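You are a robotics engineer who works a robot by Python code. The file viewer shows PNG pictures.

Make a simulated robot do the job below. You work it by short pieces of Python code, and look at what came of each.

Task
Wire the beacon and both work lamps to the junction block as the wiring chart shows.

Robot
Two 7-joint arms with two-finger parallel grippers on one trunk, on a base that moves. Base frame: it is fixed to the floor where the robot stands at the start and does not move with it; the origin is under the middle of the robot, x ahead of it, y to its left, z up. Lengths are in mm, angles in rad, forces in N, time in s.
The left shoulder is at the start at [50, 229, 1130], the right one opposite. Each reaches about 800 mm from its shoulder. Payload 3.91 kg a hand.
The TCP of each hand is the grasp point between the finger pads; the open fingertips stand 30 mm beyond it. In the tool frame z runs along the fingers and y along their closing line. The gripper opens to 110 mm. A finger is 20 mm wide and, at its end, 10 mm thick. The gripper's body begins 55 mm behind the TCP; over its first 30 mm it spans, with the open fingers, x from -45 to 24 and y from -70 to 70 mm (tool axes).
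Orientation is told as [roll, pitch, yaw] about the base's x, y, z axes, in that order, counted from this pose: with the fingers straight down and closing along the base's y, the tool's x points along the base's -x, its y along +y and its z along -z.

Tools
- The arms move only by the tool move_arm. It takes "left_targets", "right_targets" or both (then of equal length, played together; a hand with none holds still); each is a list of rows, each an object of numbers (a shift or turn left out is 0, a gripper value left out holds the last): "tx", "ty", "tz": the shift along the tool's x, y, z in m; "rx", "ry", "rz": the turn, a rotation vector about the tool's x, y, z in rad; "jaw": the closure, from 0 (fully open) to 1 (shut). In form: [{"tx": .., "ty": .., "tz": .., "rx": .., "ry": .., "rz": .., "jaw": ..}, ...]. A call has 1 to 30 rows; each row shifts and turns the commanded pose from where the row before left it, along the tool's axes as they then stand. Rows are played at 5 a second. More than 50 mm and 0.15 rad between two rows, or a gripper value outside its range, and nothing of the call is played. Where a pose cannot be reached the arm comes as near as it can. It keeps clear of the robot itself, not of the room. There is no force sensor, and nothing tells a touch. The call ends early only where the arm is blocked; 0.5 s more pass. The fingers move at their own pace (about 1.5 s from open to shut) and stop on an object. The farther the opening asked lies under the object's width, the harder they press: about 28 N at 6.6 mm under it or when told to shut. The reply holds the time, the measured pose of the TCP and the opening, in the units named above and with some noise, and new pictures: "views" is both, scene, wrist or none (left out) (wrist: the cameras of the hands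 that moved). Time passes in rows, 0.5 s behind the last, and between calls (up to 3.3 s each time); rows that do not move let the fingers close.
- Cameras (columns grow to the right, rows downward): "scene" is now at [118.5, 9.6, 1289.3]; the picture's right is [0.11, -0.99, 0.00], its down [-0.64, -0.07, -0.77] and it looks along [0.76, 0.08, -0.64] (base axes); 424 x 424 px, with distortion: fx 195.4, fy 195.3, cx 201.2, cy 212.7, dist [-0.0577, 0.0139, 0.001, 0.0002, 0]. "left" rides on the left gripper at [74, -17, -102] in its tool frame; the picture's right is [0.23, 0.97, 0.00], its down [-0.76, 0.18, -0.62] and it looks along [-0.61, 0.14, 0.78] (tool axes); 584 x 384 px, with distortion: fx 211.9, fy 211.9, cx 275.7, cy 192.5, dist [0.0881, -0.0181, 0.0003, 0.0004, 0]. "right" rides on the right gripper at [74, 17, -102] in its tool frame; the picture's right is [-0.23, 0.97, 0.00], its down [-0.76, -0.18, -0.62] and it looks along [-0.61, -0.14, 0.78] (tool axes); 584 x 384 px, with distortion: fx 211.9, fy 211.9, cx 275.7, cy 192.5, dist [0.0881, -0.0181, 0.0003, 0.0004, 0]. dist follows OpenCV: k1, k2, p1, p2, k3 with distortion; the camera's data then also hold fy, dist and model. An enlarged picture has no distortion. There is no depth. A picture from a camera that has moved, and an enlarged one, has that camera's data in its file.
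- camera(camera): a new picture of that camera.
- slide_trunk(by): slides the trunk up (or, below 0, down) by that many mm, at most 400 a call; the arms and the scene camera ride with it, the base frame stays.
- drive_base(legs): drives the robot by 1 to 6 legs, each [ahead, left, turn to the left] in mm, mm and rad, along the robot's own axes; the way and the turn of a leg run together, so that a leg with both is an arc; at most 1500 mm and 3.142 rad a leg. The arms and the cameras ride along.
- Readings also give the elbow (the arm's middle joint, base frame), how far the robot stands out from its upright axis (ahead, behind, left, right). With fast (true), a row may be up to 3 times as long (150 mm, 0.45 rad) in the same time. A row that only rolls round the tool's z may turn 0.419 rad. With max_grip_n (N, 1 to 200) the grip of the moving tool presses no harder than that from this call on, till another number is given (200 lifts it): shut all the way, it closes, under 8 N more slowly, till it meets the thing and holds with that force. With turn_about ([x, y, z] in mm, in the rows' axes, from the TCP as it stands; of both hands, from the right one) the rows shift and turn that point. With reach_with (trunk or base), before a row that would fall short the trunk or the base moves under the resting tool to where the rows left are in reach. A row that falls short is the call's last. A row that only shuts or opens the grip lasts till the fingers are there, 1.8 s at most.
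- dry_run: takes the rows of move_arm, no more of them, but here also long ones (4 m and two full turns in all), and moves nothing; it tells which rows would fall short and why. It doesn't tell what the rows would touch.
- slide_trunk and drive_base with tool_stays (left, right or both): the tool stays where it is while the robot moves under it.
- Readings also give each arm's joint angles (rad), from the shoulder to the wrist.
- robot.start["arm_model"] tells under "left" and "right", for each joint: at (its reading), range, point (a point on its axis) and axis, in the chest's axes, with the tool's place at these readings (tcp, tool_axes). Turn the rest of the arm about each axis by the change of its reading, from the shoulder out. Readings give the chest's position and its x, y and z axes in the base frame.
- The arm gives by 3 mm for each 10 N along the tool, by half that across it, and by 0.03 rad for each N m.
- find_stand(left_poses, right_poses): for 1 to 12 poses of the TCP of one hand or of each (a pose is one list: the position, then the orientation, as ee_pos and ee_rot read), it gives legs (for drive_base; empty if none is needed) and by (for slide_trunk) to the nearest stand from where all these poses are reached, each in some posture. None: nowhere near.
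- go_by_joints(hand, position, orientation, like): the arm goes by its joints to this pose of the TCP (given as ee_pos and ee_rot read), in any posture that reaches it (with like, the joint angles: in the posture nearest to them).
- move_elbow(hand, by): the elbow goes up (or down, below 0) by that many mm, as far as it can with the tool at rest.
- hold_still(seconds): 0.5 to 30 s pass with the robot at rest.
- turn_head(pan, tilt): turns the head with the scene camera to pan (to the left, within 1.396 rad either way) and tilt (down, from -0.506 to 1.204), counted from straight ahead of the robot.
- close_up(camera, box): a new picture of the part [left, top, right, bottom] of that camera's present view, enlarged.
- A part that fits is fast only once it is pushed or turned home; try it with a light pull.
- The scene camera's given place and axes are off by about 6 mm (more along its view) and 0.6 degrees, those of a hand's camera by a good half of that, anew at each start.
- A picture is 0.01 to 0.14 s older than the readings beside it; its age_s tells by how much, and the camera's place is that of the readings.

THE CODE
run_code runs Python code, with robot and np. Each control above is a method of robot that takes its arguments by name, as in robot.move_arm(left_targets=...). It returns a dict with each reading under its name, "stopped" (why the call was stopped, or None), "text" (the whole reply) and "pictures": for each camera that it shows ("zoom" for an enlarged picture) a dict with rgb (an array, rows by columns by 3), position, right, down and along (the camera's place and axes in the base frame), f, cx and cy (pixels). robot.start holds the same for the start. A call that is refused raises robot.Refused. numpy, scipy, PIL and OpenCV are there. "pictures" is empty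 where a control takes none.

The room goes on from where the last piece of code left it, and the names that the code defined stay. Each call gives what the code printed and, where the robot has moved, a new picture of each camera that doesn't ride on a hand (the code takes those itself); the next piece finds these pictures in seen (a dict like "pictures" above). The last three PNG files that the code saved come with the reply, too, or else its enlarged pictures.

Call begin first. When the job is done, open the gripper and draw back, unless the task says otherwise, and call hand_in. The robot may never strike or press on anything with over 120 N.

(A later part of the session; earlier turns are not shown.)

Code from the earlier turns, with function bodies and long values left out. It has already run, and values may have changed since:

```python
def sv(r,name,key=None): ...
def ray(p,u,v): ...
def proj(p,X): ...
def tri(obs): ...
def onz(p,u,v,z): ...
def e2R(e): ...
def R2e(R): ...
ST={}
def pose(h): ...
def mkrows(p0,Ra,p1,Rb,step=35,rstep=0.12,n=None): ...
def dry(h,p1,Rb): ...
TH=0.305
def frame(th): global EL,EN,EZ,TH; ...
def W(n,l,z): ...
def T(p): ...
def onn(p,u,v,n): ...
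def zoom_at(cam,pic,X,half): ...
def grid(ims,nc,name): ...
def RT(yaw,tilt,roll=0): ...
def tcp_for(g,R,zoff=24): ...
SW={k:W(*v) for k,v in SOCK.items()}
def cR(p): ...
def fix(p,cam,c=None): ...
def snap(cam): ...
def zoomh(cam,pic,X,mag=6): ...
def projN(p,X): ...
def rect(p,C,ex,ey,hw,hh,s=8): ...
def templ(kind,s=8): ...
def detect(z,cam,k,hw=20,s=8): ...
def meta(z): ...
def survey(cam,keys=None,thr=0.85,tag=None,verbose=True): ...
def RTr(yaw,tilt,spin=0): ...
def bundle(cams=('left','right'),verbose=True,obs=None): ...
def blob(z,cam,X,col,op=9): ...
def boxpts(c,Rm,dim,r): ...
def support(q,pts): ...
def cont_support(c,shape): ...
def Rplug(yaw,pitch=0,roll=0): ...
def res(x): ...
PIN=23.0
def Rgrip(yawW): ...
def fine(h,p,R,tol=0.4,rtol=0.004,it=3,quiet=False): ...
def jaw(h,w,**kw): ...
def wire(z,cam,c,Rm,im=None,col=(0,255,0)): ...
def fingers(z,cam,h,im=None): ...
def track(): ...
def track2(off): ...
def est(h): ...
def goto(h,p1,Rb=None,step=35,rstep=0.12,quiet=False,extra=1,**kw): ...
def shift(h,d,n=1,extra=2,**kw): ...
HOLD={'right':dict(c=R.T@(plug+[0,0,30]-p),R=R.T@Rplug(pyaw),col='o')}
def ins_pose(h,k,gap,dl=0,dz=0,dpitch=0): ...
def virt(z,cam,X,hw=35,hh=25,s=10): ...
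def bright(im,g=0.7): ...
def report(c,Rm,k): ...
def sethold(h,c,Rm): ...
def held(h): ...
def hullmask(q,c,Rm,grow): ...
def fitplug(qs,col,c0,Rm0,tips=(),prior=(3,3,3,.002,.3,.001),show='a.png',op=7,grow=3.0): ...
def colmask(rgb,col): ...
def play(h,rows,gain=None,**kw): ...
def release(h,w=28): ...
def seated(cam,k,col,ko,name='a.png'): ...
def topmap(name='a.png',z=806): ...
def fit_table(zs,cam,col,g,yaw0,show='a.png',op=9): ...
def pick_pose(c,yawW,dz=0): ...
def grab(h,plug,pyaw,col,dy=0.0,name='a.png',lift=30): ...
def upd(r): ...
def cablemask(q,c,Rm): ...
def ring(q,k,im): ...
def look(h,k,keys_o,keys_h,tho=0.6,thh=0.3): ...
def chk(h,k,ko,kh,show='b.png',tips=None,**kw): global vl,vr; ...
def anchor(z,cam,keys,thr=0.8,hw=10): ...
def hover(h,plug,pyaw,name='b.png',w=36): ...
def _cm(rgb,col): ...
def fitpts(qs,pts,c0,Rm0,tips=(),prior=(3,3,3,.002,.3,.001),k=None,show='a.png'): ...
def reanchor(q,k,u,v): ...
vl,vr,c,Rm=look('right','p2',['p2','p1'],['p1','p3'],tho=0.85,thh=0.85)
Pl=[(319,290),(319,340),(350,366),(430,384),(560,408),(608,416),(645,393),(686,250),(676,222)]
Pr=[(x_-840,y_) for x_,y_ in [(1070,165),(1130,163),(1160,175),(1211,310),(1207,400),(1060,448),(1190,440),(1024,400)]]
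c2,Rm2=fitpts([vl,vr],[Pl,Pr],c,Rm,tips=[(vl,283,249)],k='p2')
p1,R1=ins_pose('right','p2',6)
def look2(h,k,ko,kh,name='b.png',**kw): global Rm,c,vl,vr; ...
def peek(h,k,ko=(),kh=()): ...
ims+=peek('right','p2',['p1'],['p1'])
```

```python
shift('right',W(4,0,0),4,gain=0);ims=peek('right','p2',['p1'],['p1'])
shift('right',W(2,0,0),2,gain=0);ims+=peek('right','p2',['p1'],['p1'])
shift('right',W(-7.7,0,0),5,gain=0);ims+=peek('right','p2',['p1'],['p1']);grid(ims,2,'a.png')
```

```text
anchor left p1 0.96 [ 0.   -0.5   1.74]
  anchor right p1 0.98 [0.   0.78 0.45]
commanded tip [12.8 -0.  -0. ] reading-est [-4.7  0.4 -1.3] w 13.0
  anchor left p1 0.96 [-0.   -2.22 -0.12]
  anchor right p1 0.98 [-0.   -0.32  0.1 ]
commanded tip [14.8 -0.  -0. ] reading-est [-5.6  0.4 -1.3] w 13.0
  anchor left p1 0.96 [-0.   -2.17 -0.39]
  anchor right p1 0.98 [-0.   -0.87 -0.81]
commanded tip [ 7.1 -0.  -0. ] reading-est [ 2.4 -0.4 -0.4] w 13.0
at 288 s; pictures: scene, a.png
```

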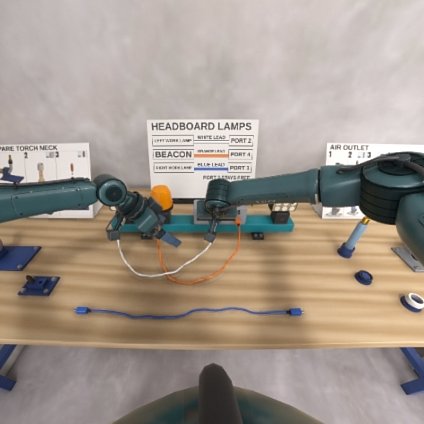

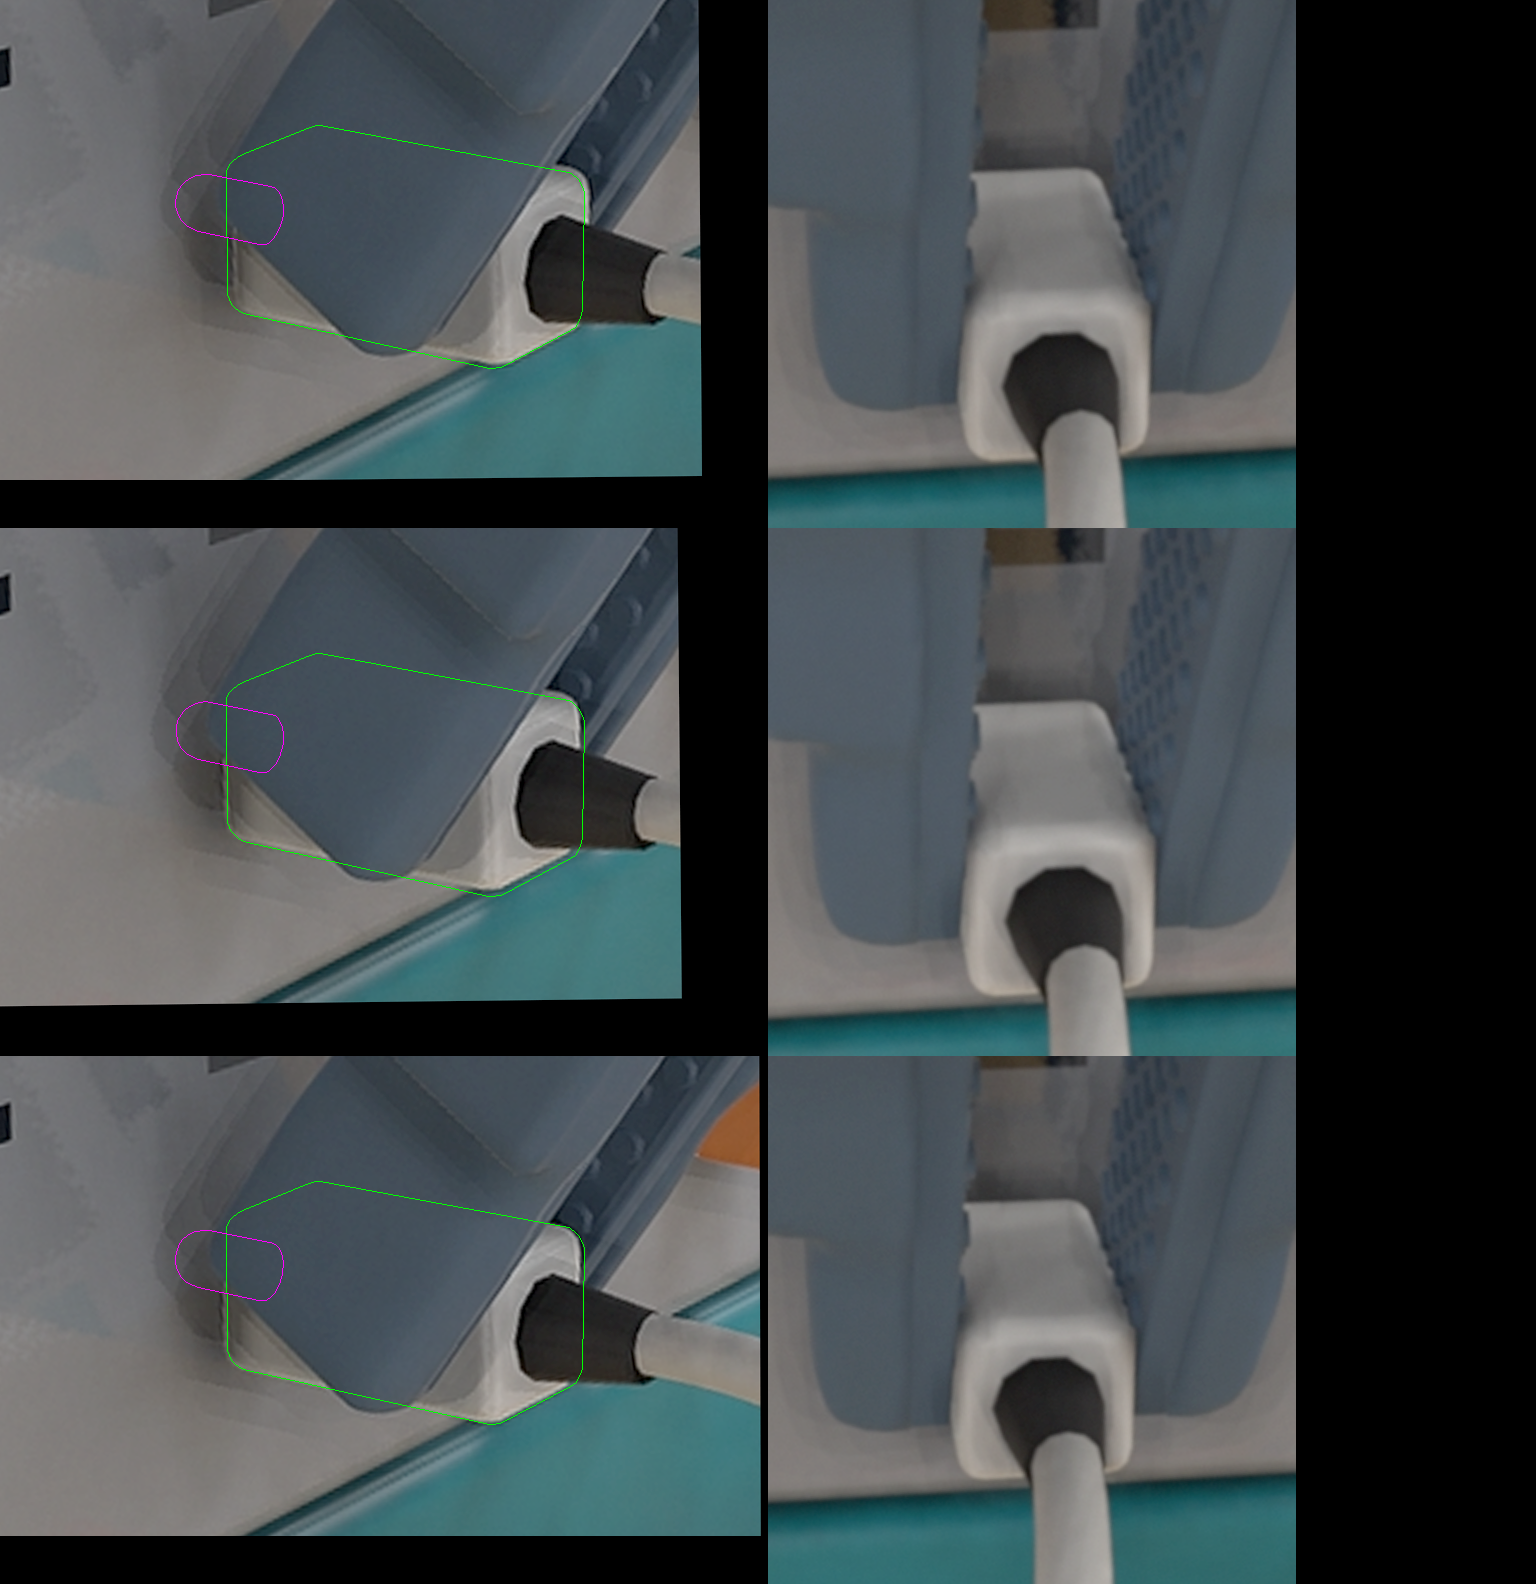

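```python
shift('right',W(2.2,0,0),1,gain=0)
release('right')
grid(seated('left','p2','w',['p1']),2,'a.png')
goto('left',W(660,10,1000),RT(-60,35))
goto('right',W(600,-480,1030),RT(0,25))
goto('left',W(580,160,1030),RT(0,25))
s=topmap('b.png')
g=W(545,121,807)
jaw('left',60)
goto('left',g+W(-10,0,105),RT(0,10),extra=3)
pl=snap('left');za=zoomh('left',pl,g,4)
plug,pyaw=fit_table([za],'left','b',g,TH+np.radians(90),op=15,show='c.png')
for dz in (70,0):
    p,R=pick_pose(plug,pyaw,dz);dry('left',p,R)
```

```text
right width 27.8
right at [ 745.1 -224.3  971.1] err [-0.5 -1.1 -0.7] rot [ 0.11  0.01 -0.04] w 27.8
  anchor left p1 0.96 [ 0.   -2.08 -0.44]
left at [662.7   9.7 999.1] err [ 2.7 -0.3 -0.9] rot [-0.01 -0.11  0.17] w 110.0
right at [ 598.8 -480.6 1027.7] err [-1.2 -0.6 -2.3] rot [-0.05 -0.04 -0.1 ] w 27.8
left at [ 575.5  159.4 1029.9] err [-4.5 -0.6 -0.1] rot [-0.21 -0.38  0.17] w 110.0
left width 59.8
left at [533.8 120.8 910.7] err [-1.2 -0.2 -1.3] rot [ 0.17  0.03 -0.05] w 59.8
plug [544.656 121.871 807.   ] yaw 89.8 rms 0.32
every row is in reach
every row is in reach
at 301 s; pictures: scene, a.png, b.png, c.png
```

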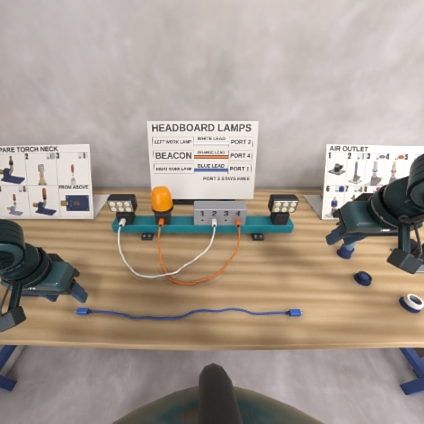

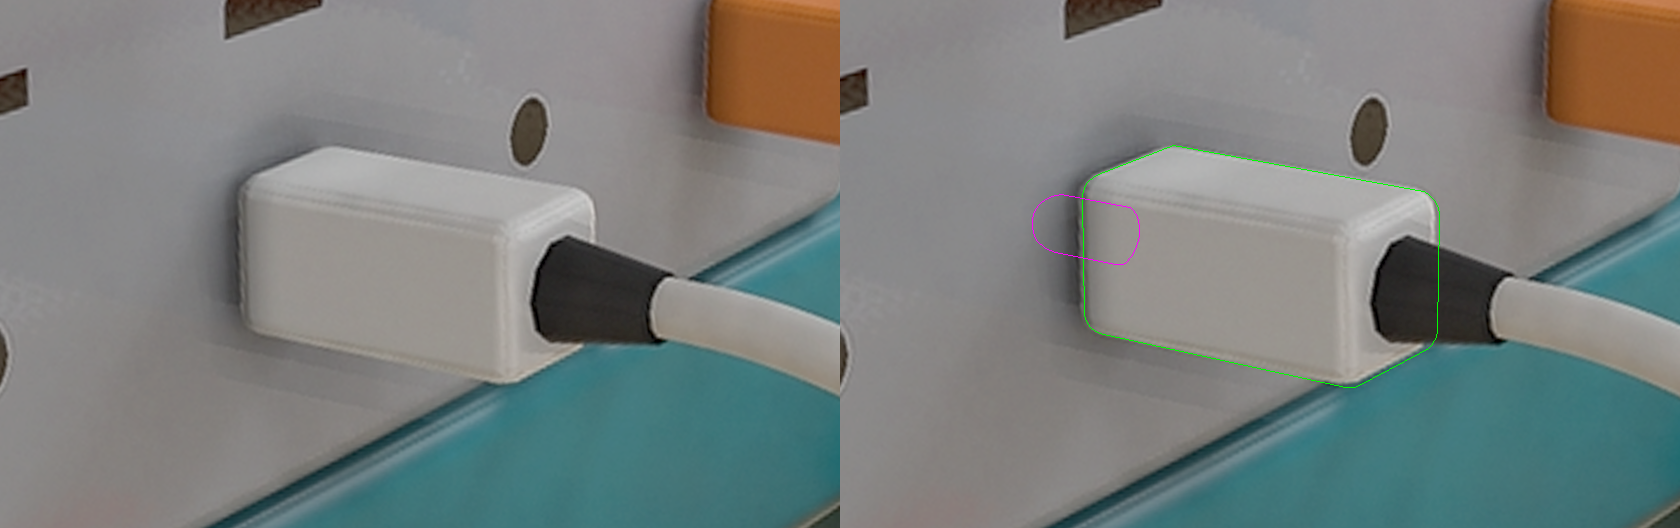

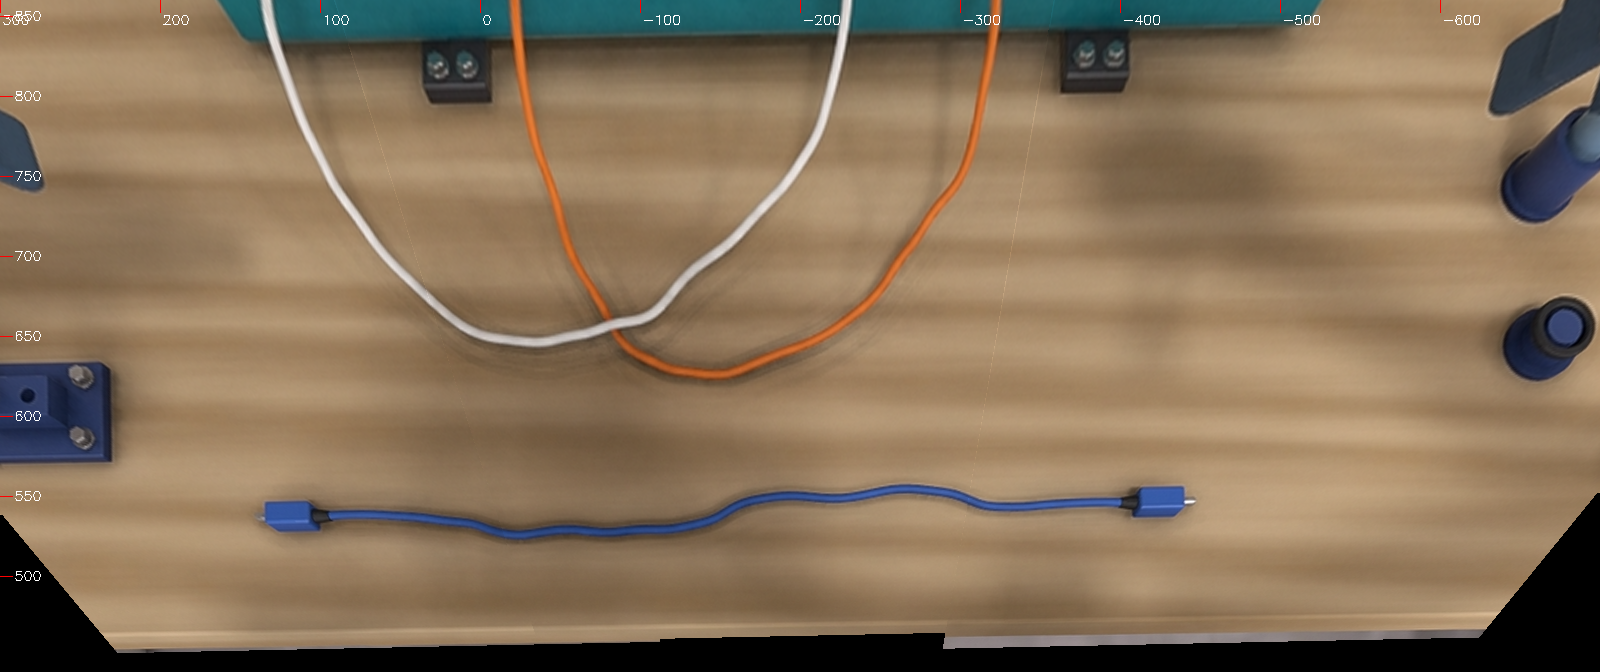

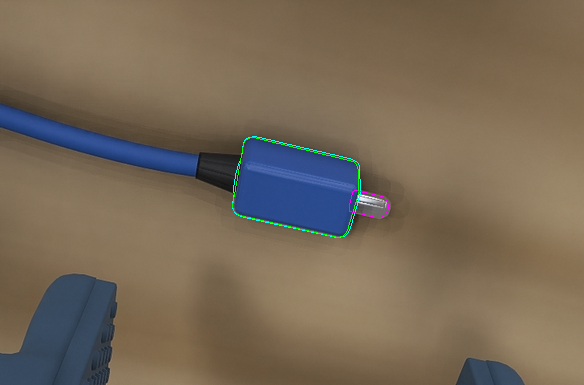

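```python
hover('left',plug,pyaw)
print(ST['left_joint angles'],T(ST['left_elbow']),ST['chest position'])
p,R=pick_pose(plug,pyaw,0);dry('left',p,R)
```

```text
left width 35.6
every row is in reach
left at [546.6 106.9 904.3] err [2.  1.6 2.7] rot [ 0.24 -0.   -0.03] w 35.6
left at [544.5 104.9 850.1] err [-0.1 -0.5 -1.5] rot [ 0.18  0.14 -0.04] w 35.6
left at [544.4 105.2 853.1] err [-0.2 -0.2  1.5] rot [-0.39  0.05 -0.23] w 35.6
[1.51, 0.853, -1.951, 2.105, 1.138, -1.808, 2.859] [ 443.866  259.534 1114.8  ] [235.3, -131.7, 1135.0]
every row is in reach
at 307 s; pictures: scene, b.png
```

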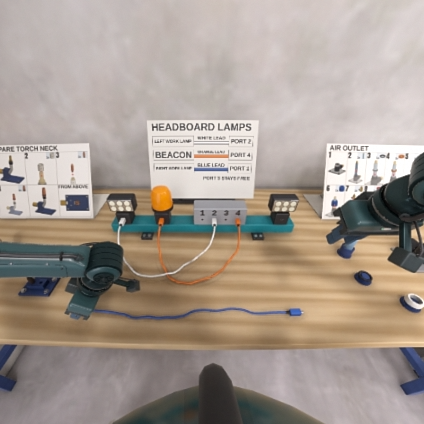

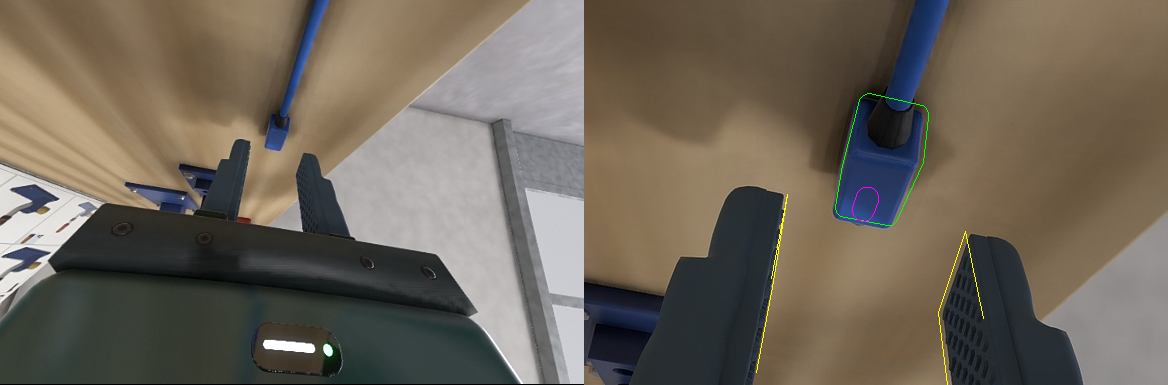

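```python
YC={'right':-0.7,'left':0.3}
grab('left',plug,pyaw,'b',dy=0.0,lift=30)
goto('left',W(580,70,940),RT(75,35),step=10)
goto('left',W(670,-10,990),RT(45,35),step=10,rstep=0.06)
goto('left',W(725,-120,980),RT(15,35),step=10,rstep=0.06)
p1,R1=ins_pose('left','p1',55,dz=45)
goto('left',p1,R1,step=10,rstep=0.06)
s=topmap('b.png')
pl=snap('left');grid([pl],1,'c.png')
```

```text
left at [544.4 105.3 832.3] err [-0.2 -0.1  0.7] rot [ 0.12 -0.05 -0.29] w 35.6
left width 21.8
left width 12.9
left at [543.5 105.1 863.7] err [-1.1 -0.3  1.9] rot [0.03 0.11 0.23] w 12.9
left at [578.6  70.9 939.2] err [-1.4  0.9 -0.8] rot [0.07 0.03 0.07] w 12.9
left at [671.5 -11.6 989.8] err [ 1.5 -1.6 -0.2] rot [-0.25 -0.02  0.11] w 12.9
left at [ 723.7 -119.   979.1] err [-1.3  1.  -0.9] rot [ 0.17 -0.08  0.2 ] w 12.9
left at [ 741.3 -183.9  945.7] err [0.5 0.1 1.1] rot [ 0.01  0.02 -0.17] w 12.9
at 323 s; pictures: scene, a.png, b.png, c.png
```

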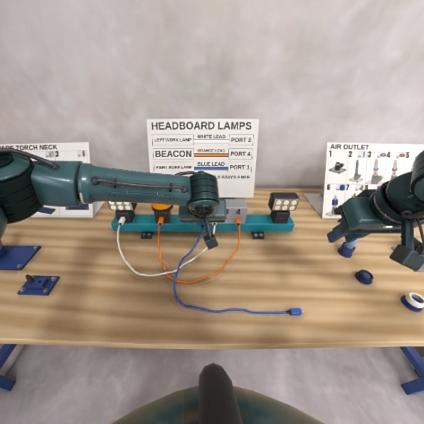

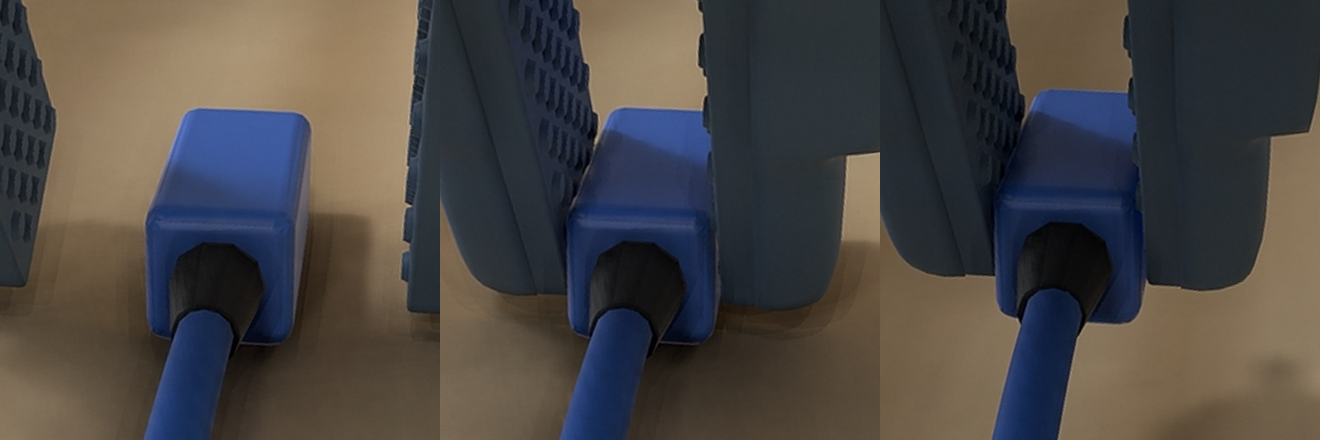

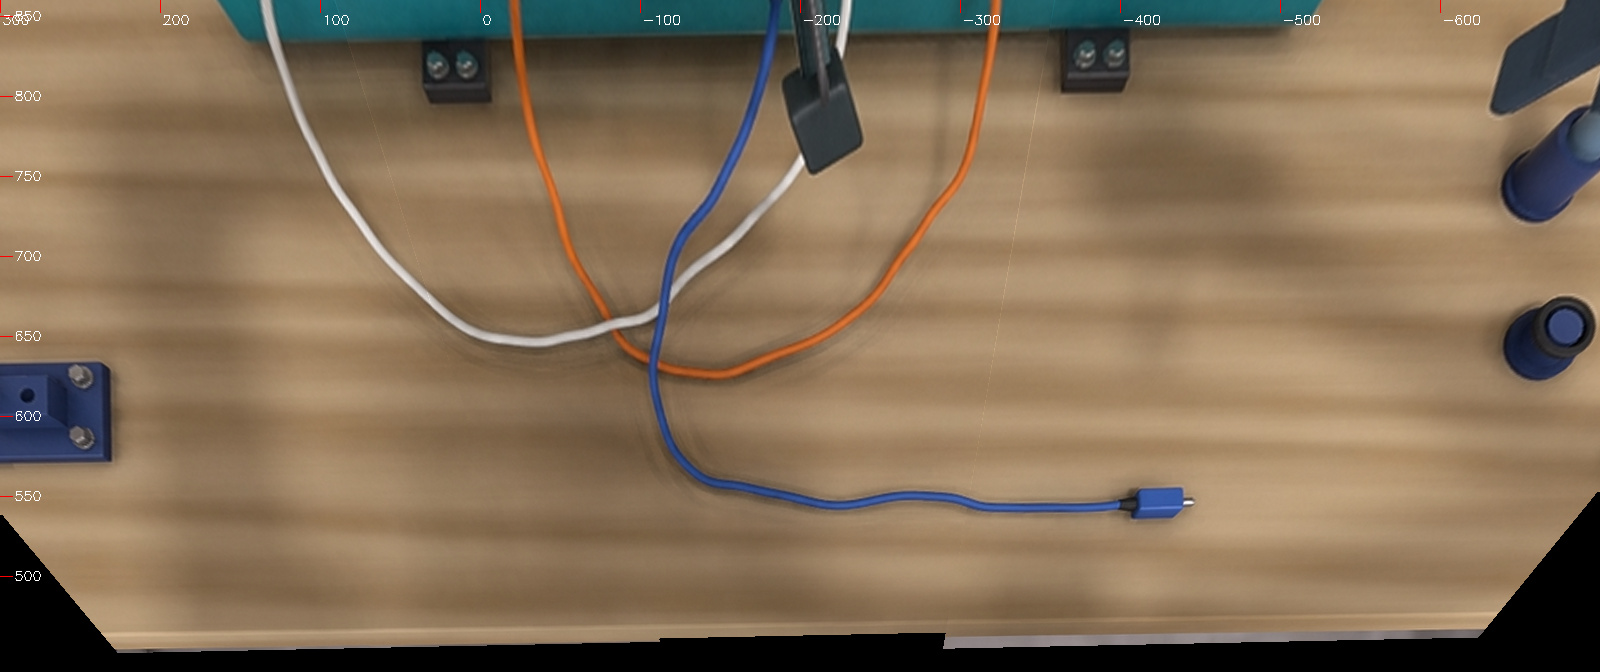

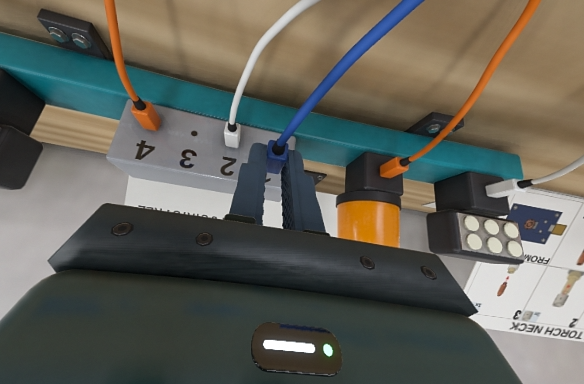

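```python
p1,R1=ins_pose('left','p1',25,dz=15);goto('left',p1,R1,step=8)
p1,R1=ins_pose('left','p1',25);goto('left',p1,R1,step=5)
jaw('right',110)
goto('right',W(665,-410,1000),RT(47,35))
goto('right',W(738,-335,926),RT(49,35),step=20,extra=3)
pr=snap('right');pl=snap('left');grid([pl,pr],2,'a.png')
c2,Rm2,e=chk('left','p1',['p1'],['p1'],thh=0.5)
```

```text
left at [ 770.8 -184.9  914.9] err [ 0.1 -0.8  0.3] rot [ 0.01  0.02 -0.17] w 12.9
left at [ 769.1 -185.   897.4] err [-1.6 -0.9 -2.2] rot [ 0.01  0.02 -0.17] w 12.9
right width 109.6
!! right hand out of reach, approached as far as the arm can row 7 (row 7: joint 7 at its end (1 is at the shoulder); short by 7.0 mm and 0.07 rad)
STOPPED: short
pose off by [-2.9   -5.089  4.   ] short
right at [ 662.1 -415.1 1004. ] err [-2.9 -5.1  4. ] rot [-0.58  0.71 -3.47] w 109.6
!! right hand out of reach, approached as far as the arm can row 6 (row 6: joint 7 at its end (1 is at the shoulder); short by 11.0 mm and 0.017 rad)
STOPPED: short
pose off by [-17.418 -15.935  16.7  ] short
right at [ 720.6 -350.9  942.7] err [-17.4 -15.9  16.7] rot [ 0.12 -0.05 -1.78] w 109.6
  anchor right p1 0.97 [-0.   -1.13  0.39]
  anchor left p1 0.65 [ 0.   -0.28  0.48]
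tip-socket (n,l,z) [-24.68  -1.09  -1.56] yaw -0.1 pitch-up -1.6 roll -0.0
commanded tip [-25.51  -0.32  -0.7 ] reading-est [-0.5 -0.3 -1.3] w 12.9
at 331 s; pictures: scene, a.png, b.png
```

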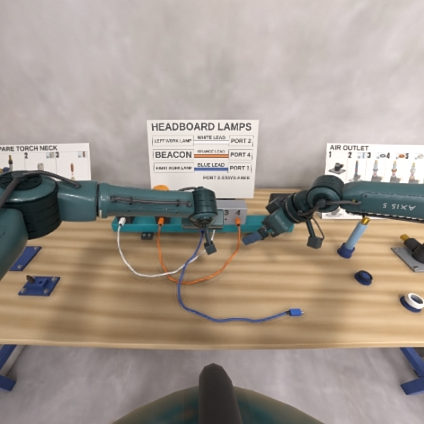

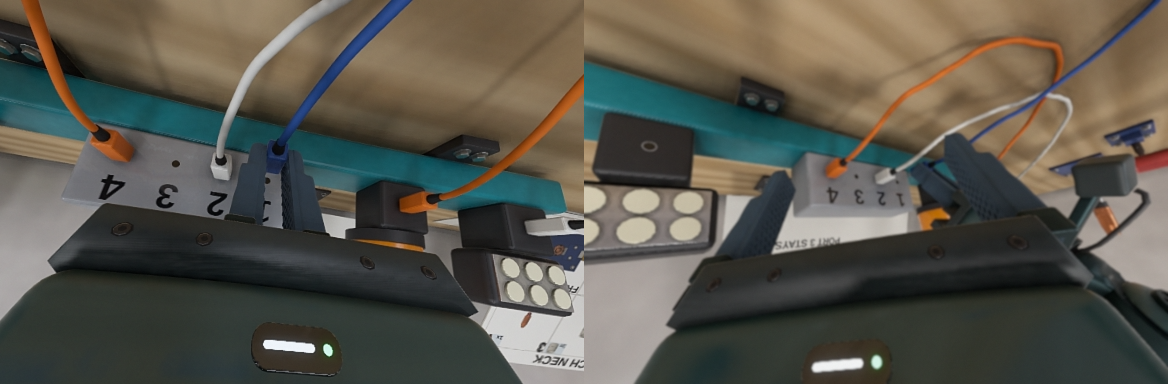

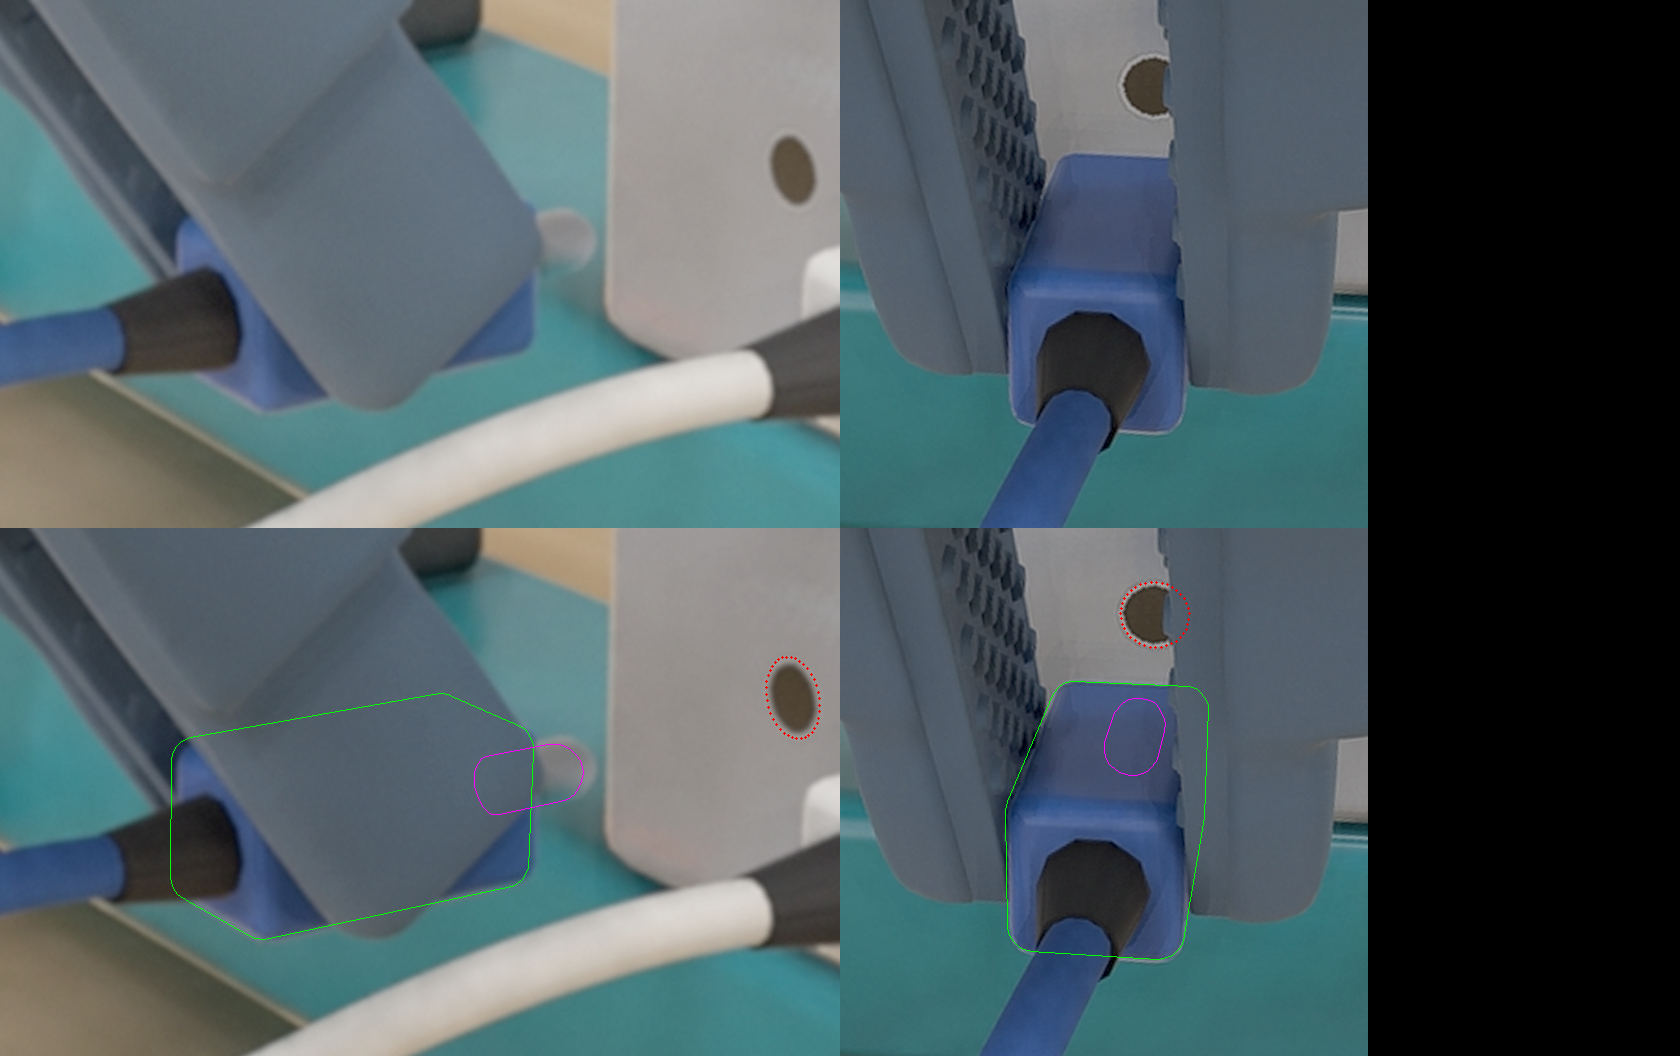

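```python
c,Rm=held('left')
Pl=[(177,240),(188,221),(215,385),(268,411),(310,402),(490,358),(535,310),(535,335)]
Pr=[(x_-840,y_) for x_,y_ in [(1090,154),(1150,156),(1055,165),(1009,300),(1010,390),(1150,433),(1186,380)]]
c2,Rm2=fitpts([vl,vr],[Pl,Pr],c,Rm,tips=[(vl,566,238)],k='p1');report(c2,Rm2,'p1')
sethold('left',c2,Rm2)
goto('right',W(728,-340,940),RT(44,35),step=10,extra=3)
p1,R1=ins_pose('left','p1',7);goto('left',p1,R1,step=4,rstep=0.02,extra=3,gain=0)
look2('left','p1',['p1','p3'],['p1'],tho=0.8,thh=0.5)
```

```text
res [ 0.1 -0.2 -0.1 -0.2 -0.3 -0.3 -0.2 -0.2 -0.4 -0.3 -0.2 -0.2 -0.1  0.3
 -0.3 -0.7  0.2]
tip-socket (n,l,z) [-23.91  -1.07  -1.1 ] yaw -0.1 pitch-up -0.2 roll 0.1
hold [-0.415 -0.43  30.957] 54.8
right at [ 727.6 -340.5  939. ] err [-0.4 -0.5 -1. ] rot [ 0.23 -0.11  0.05] w 109.6
left at [ 787.7 -181.7  900. ] err [0.6 1.6 0.1] rot [ 0.14 -0.08  0.04] w 12.9
  anchor right p1 0.92 [ 0.    0.3  -1.23]
  anchor right p3 0.30 [ 0.    0.75 -0.56]
  anchor left p1 0.50 [ 0.   -0.09  0.07]
at 334 s; pictures: scene, a.png, b.png
```

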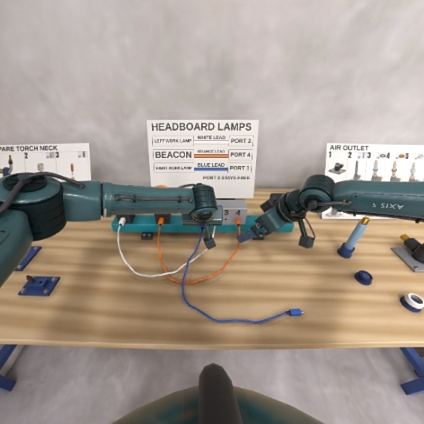

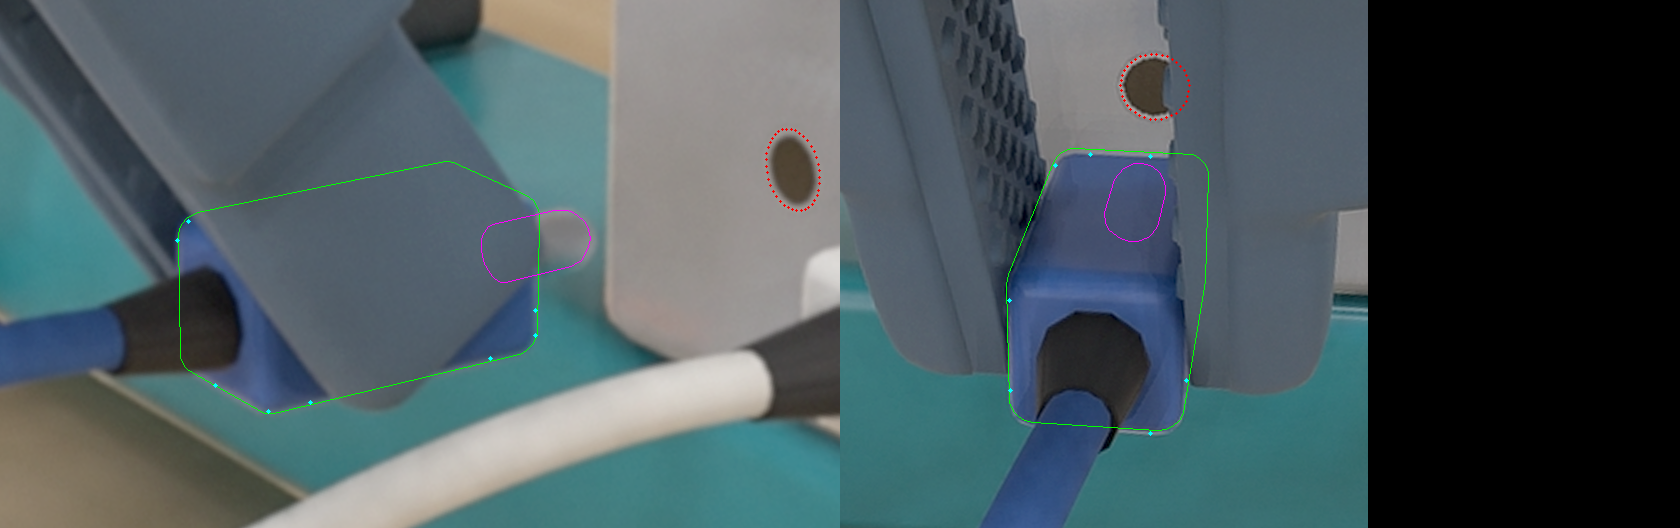

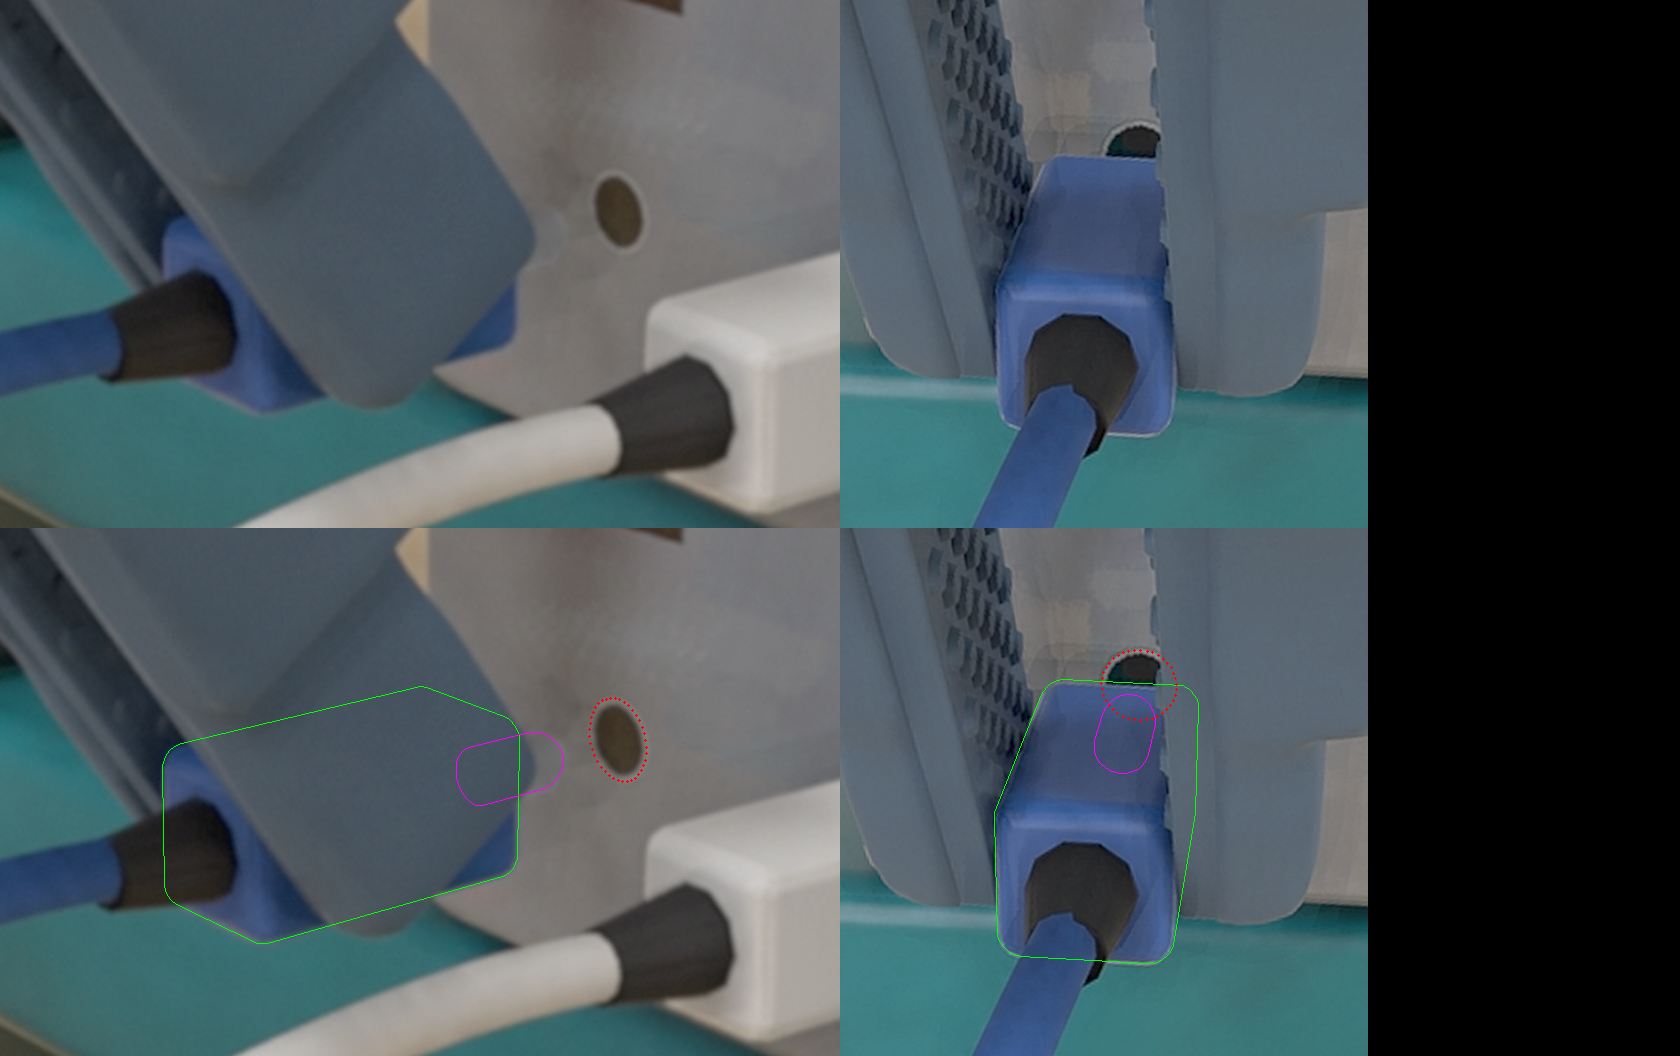

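```python
shift('left',W(3.5,0,0.2),2,gain=0)
look2('left','p1',['p1'],['p1'],tho=0.7,thh=0.9,name='b.png')
shift('left',W(7,0,0),5,gain=0);ims=peek('left','p1')
shift('left',W(5,0,0),4,gain=0);ims+=peek('left','p1');grid(ims,2,'a.png')
```

```text
anchor right p1 0.90 [ 0.    0.16 -1.25]
  anchor left p1 0.25 [-0.   -0.31  0.07]
  (last anchor reused for right )
commanded tip [ 3.5 -0.   0.2] reading-est [-0.8 -0.7 -1. ] w 12.9
  (last anchor reused for right )
commanded tip [ 8.5 -0.   0.2] reading-est [-3.1  0.3  1.3] w 12.9
at 338 s; pictures: scene, b.png, a.png
```

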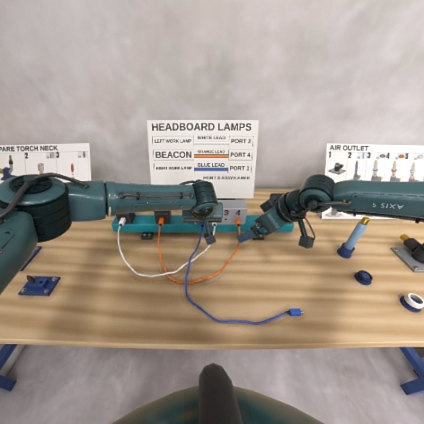

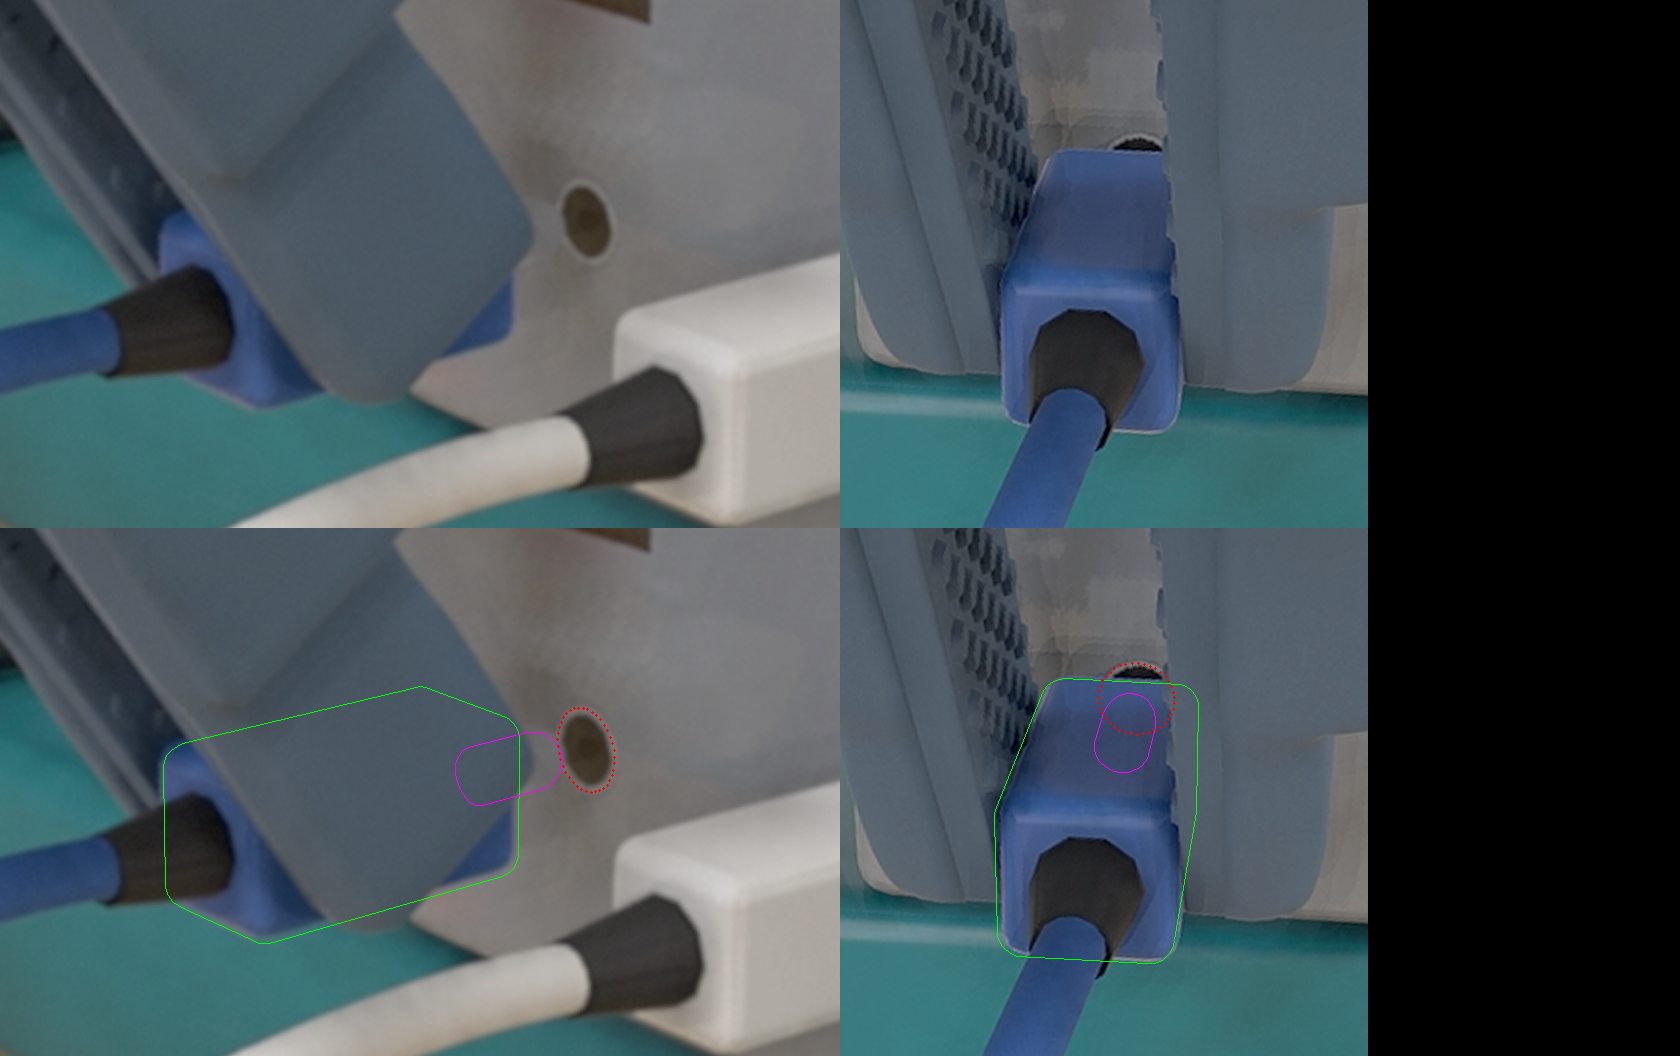

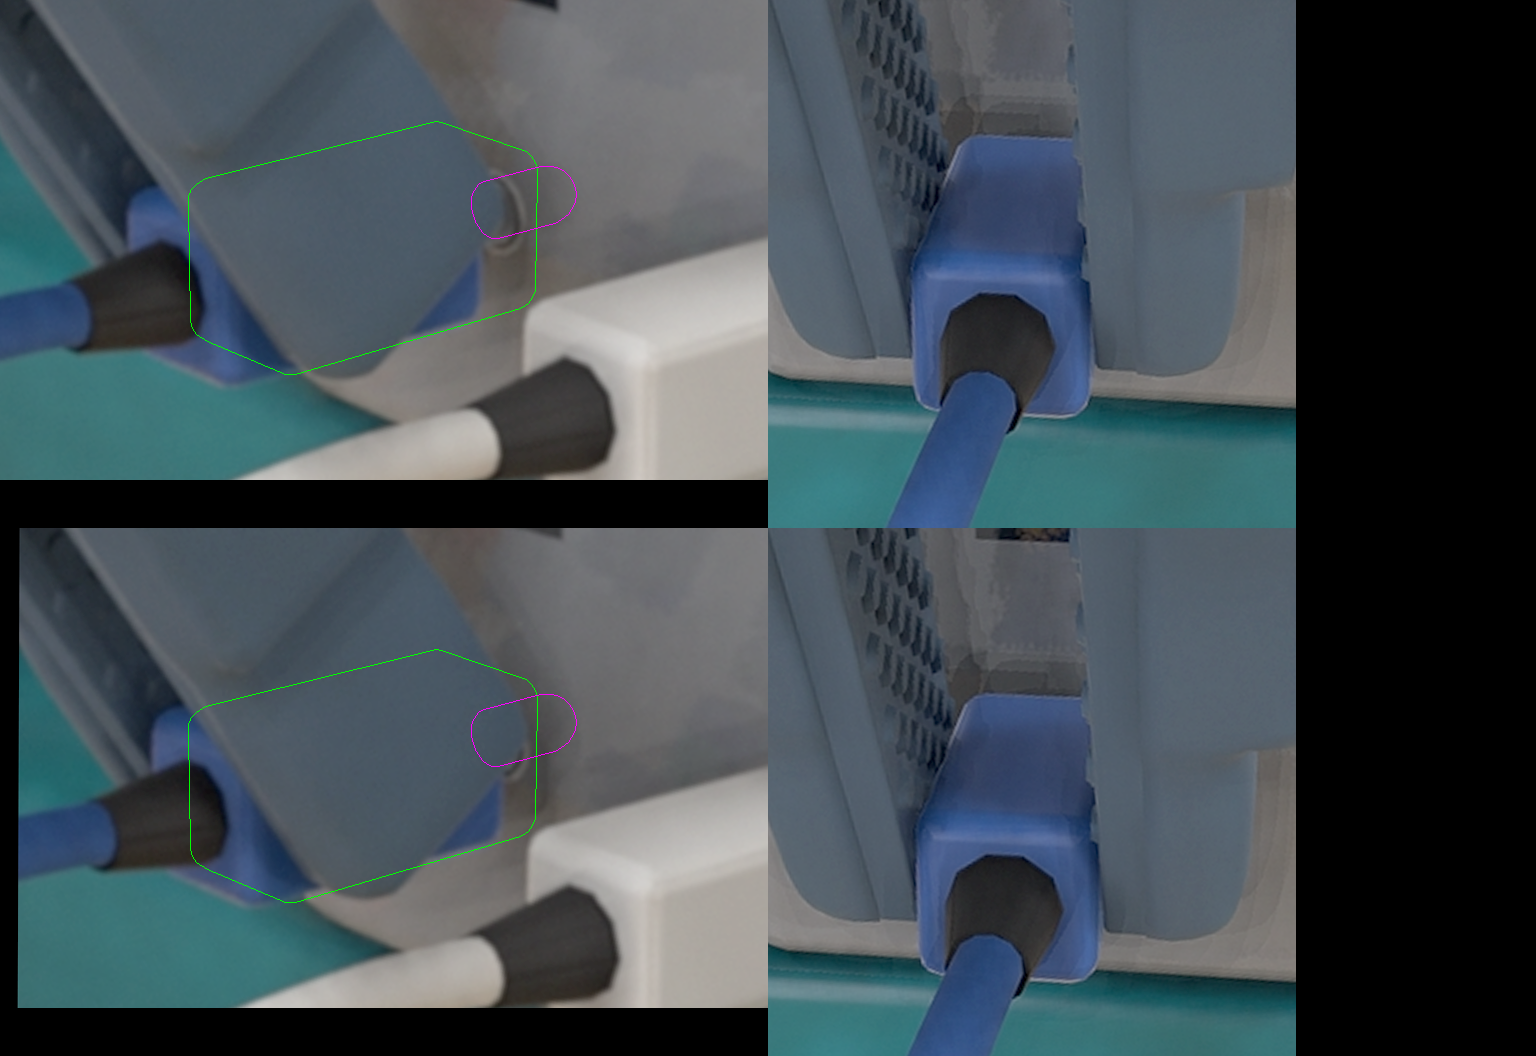

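```python
shift('left',W(4.3,0,0),4,gain=0);ims=peek('left','p1')
shift('left',W(2.2,0,0),2,gain=0);ims+=peek('left','p1')
shift('left',W(-7.8,0,0),5,gain=0);ims+=peek('left','p1');grid(ims,2,'a.png')
```

```text
(last anchor reused for right )
commanded tip [12.8 -0.   0.2] reading-est [-3.8 -1.7  0.6] w 12.9
  (last anchor reused for right )
commanded tip [15.  -0.   0.2] reading-est [-4.5 -0.3 -0. ] w 12.9
  (last anchor reused for right )
commanded tip [ 7.2 -0.   0.2] reading-est [ 2.8  0.8 -0.7] w 12.9
at 342 s; pictures: scene, a.png
```

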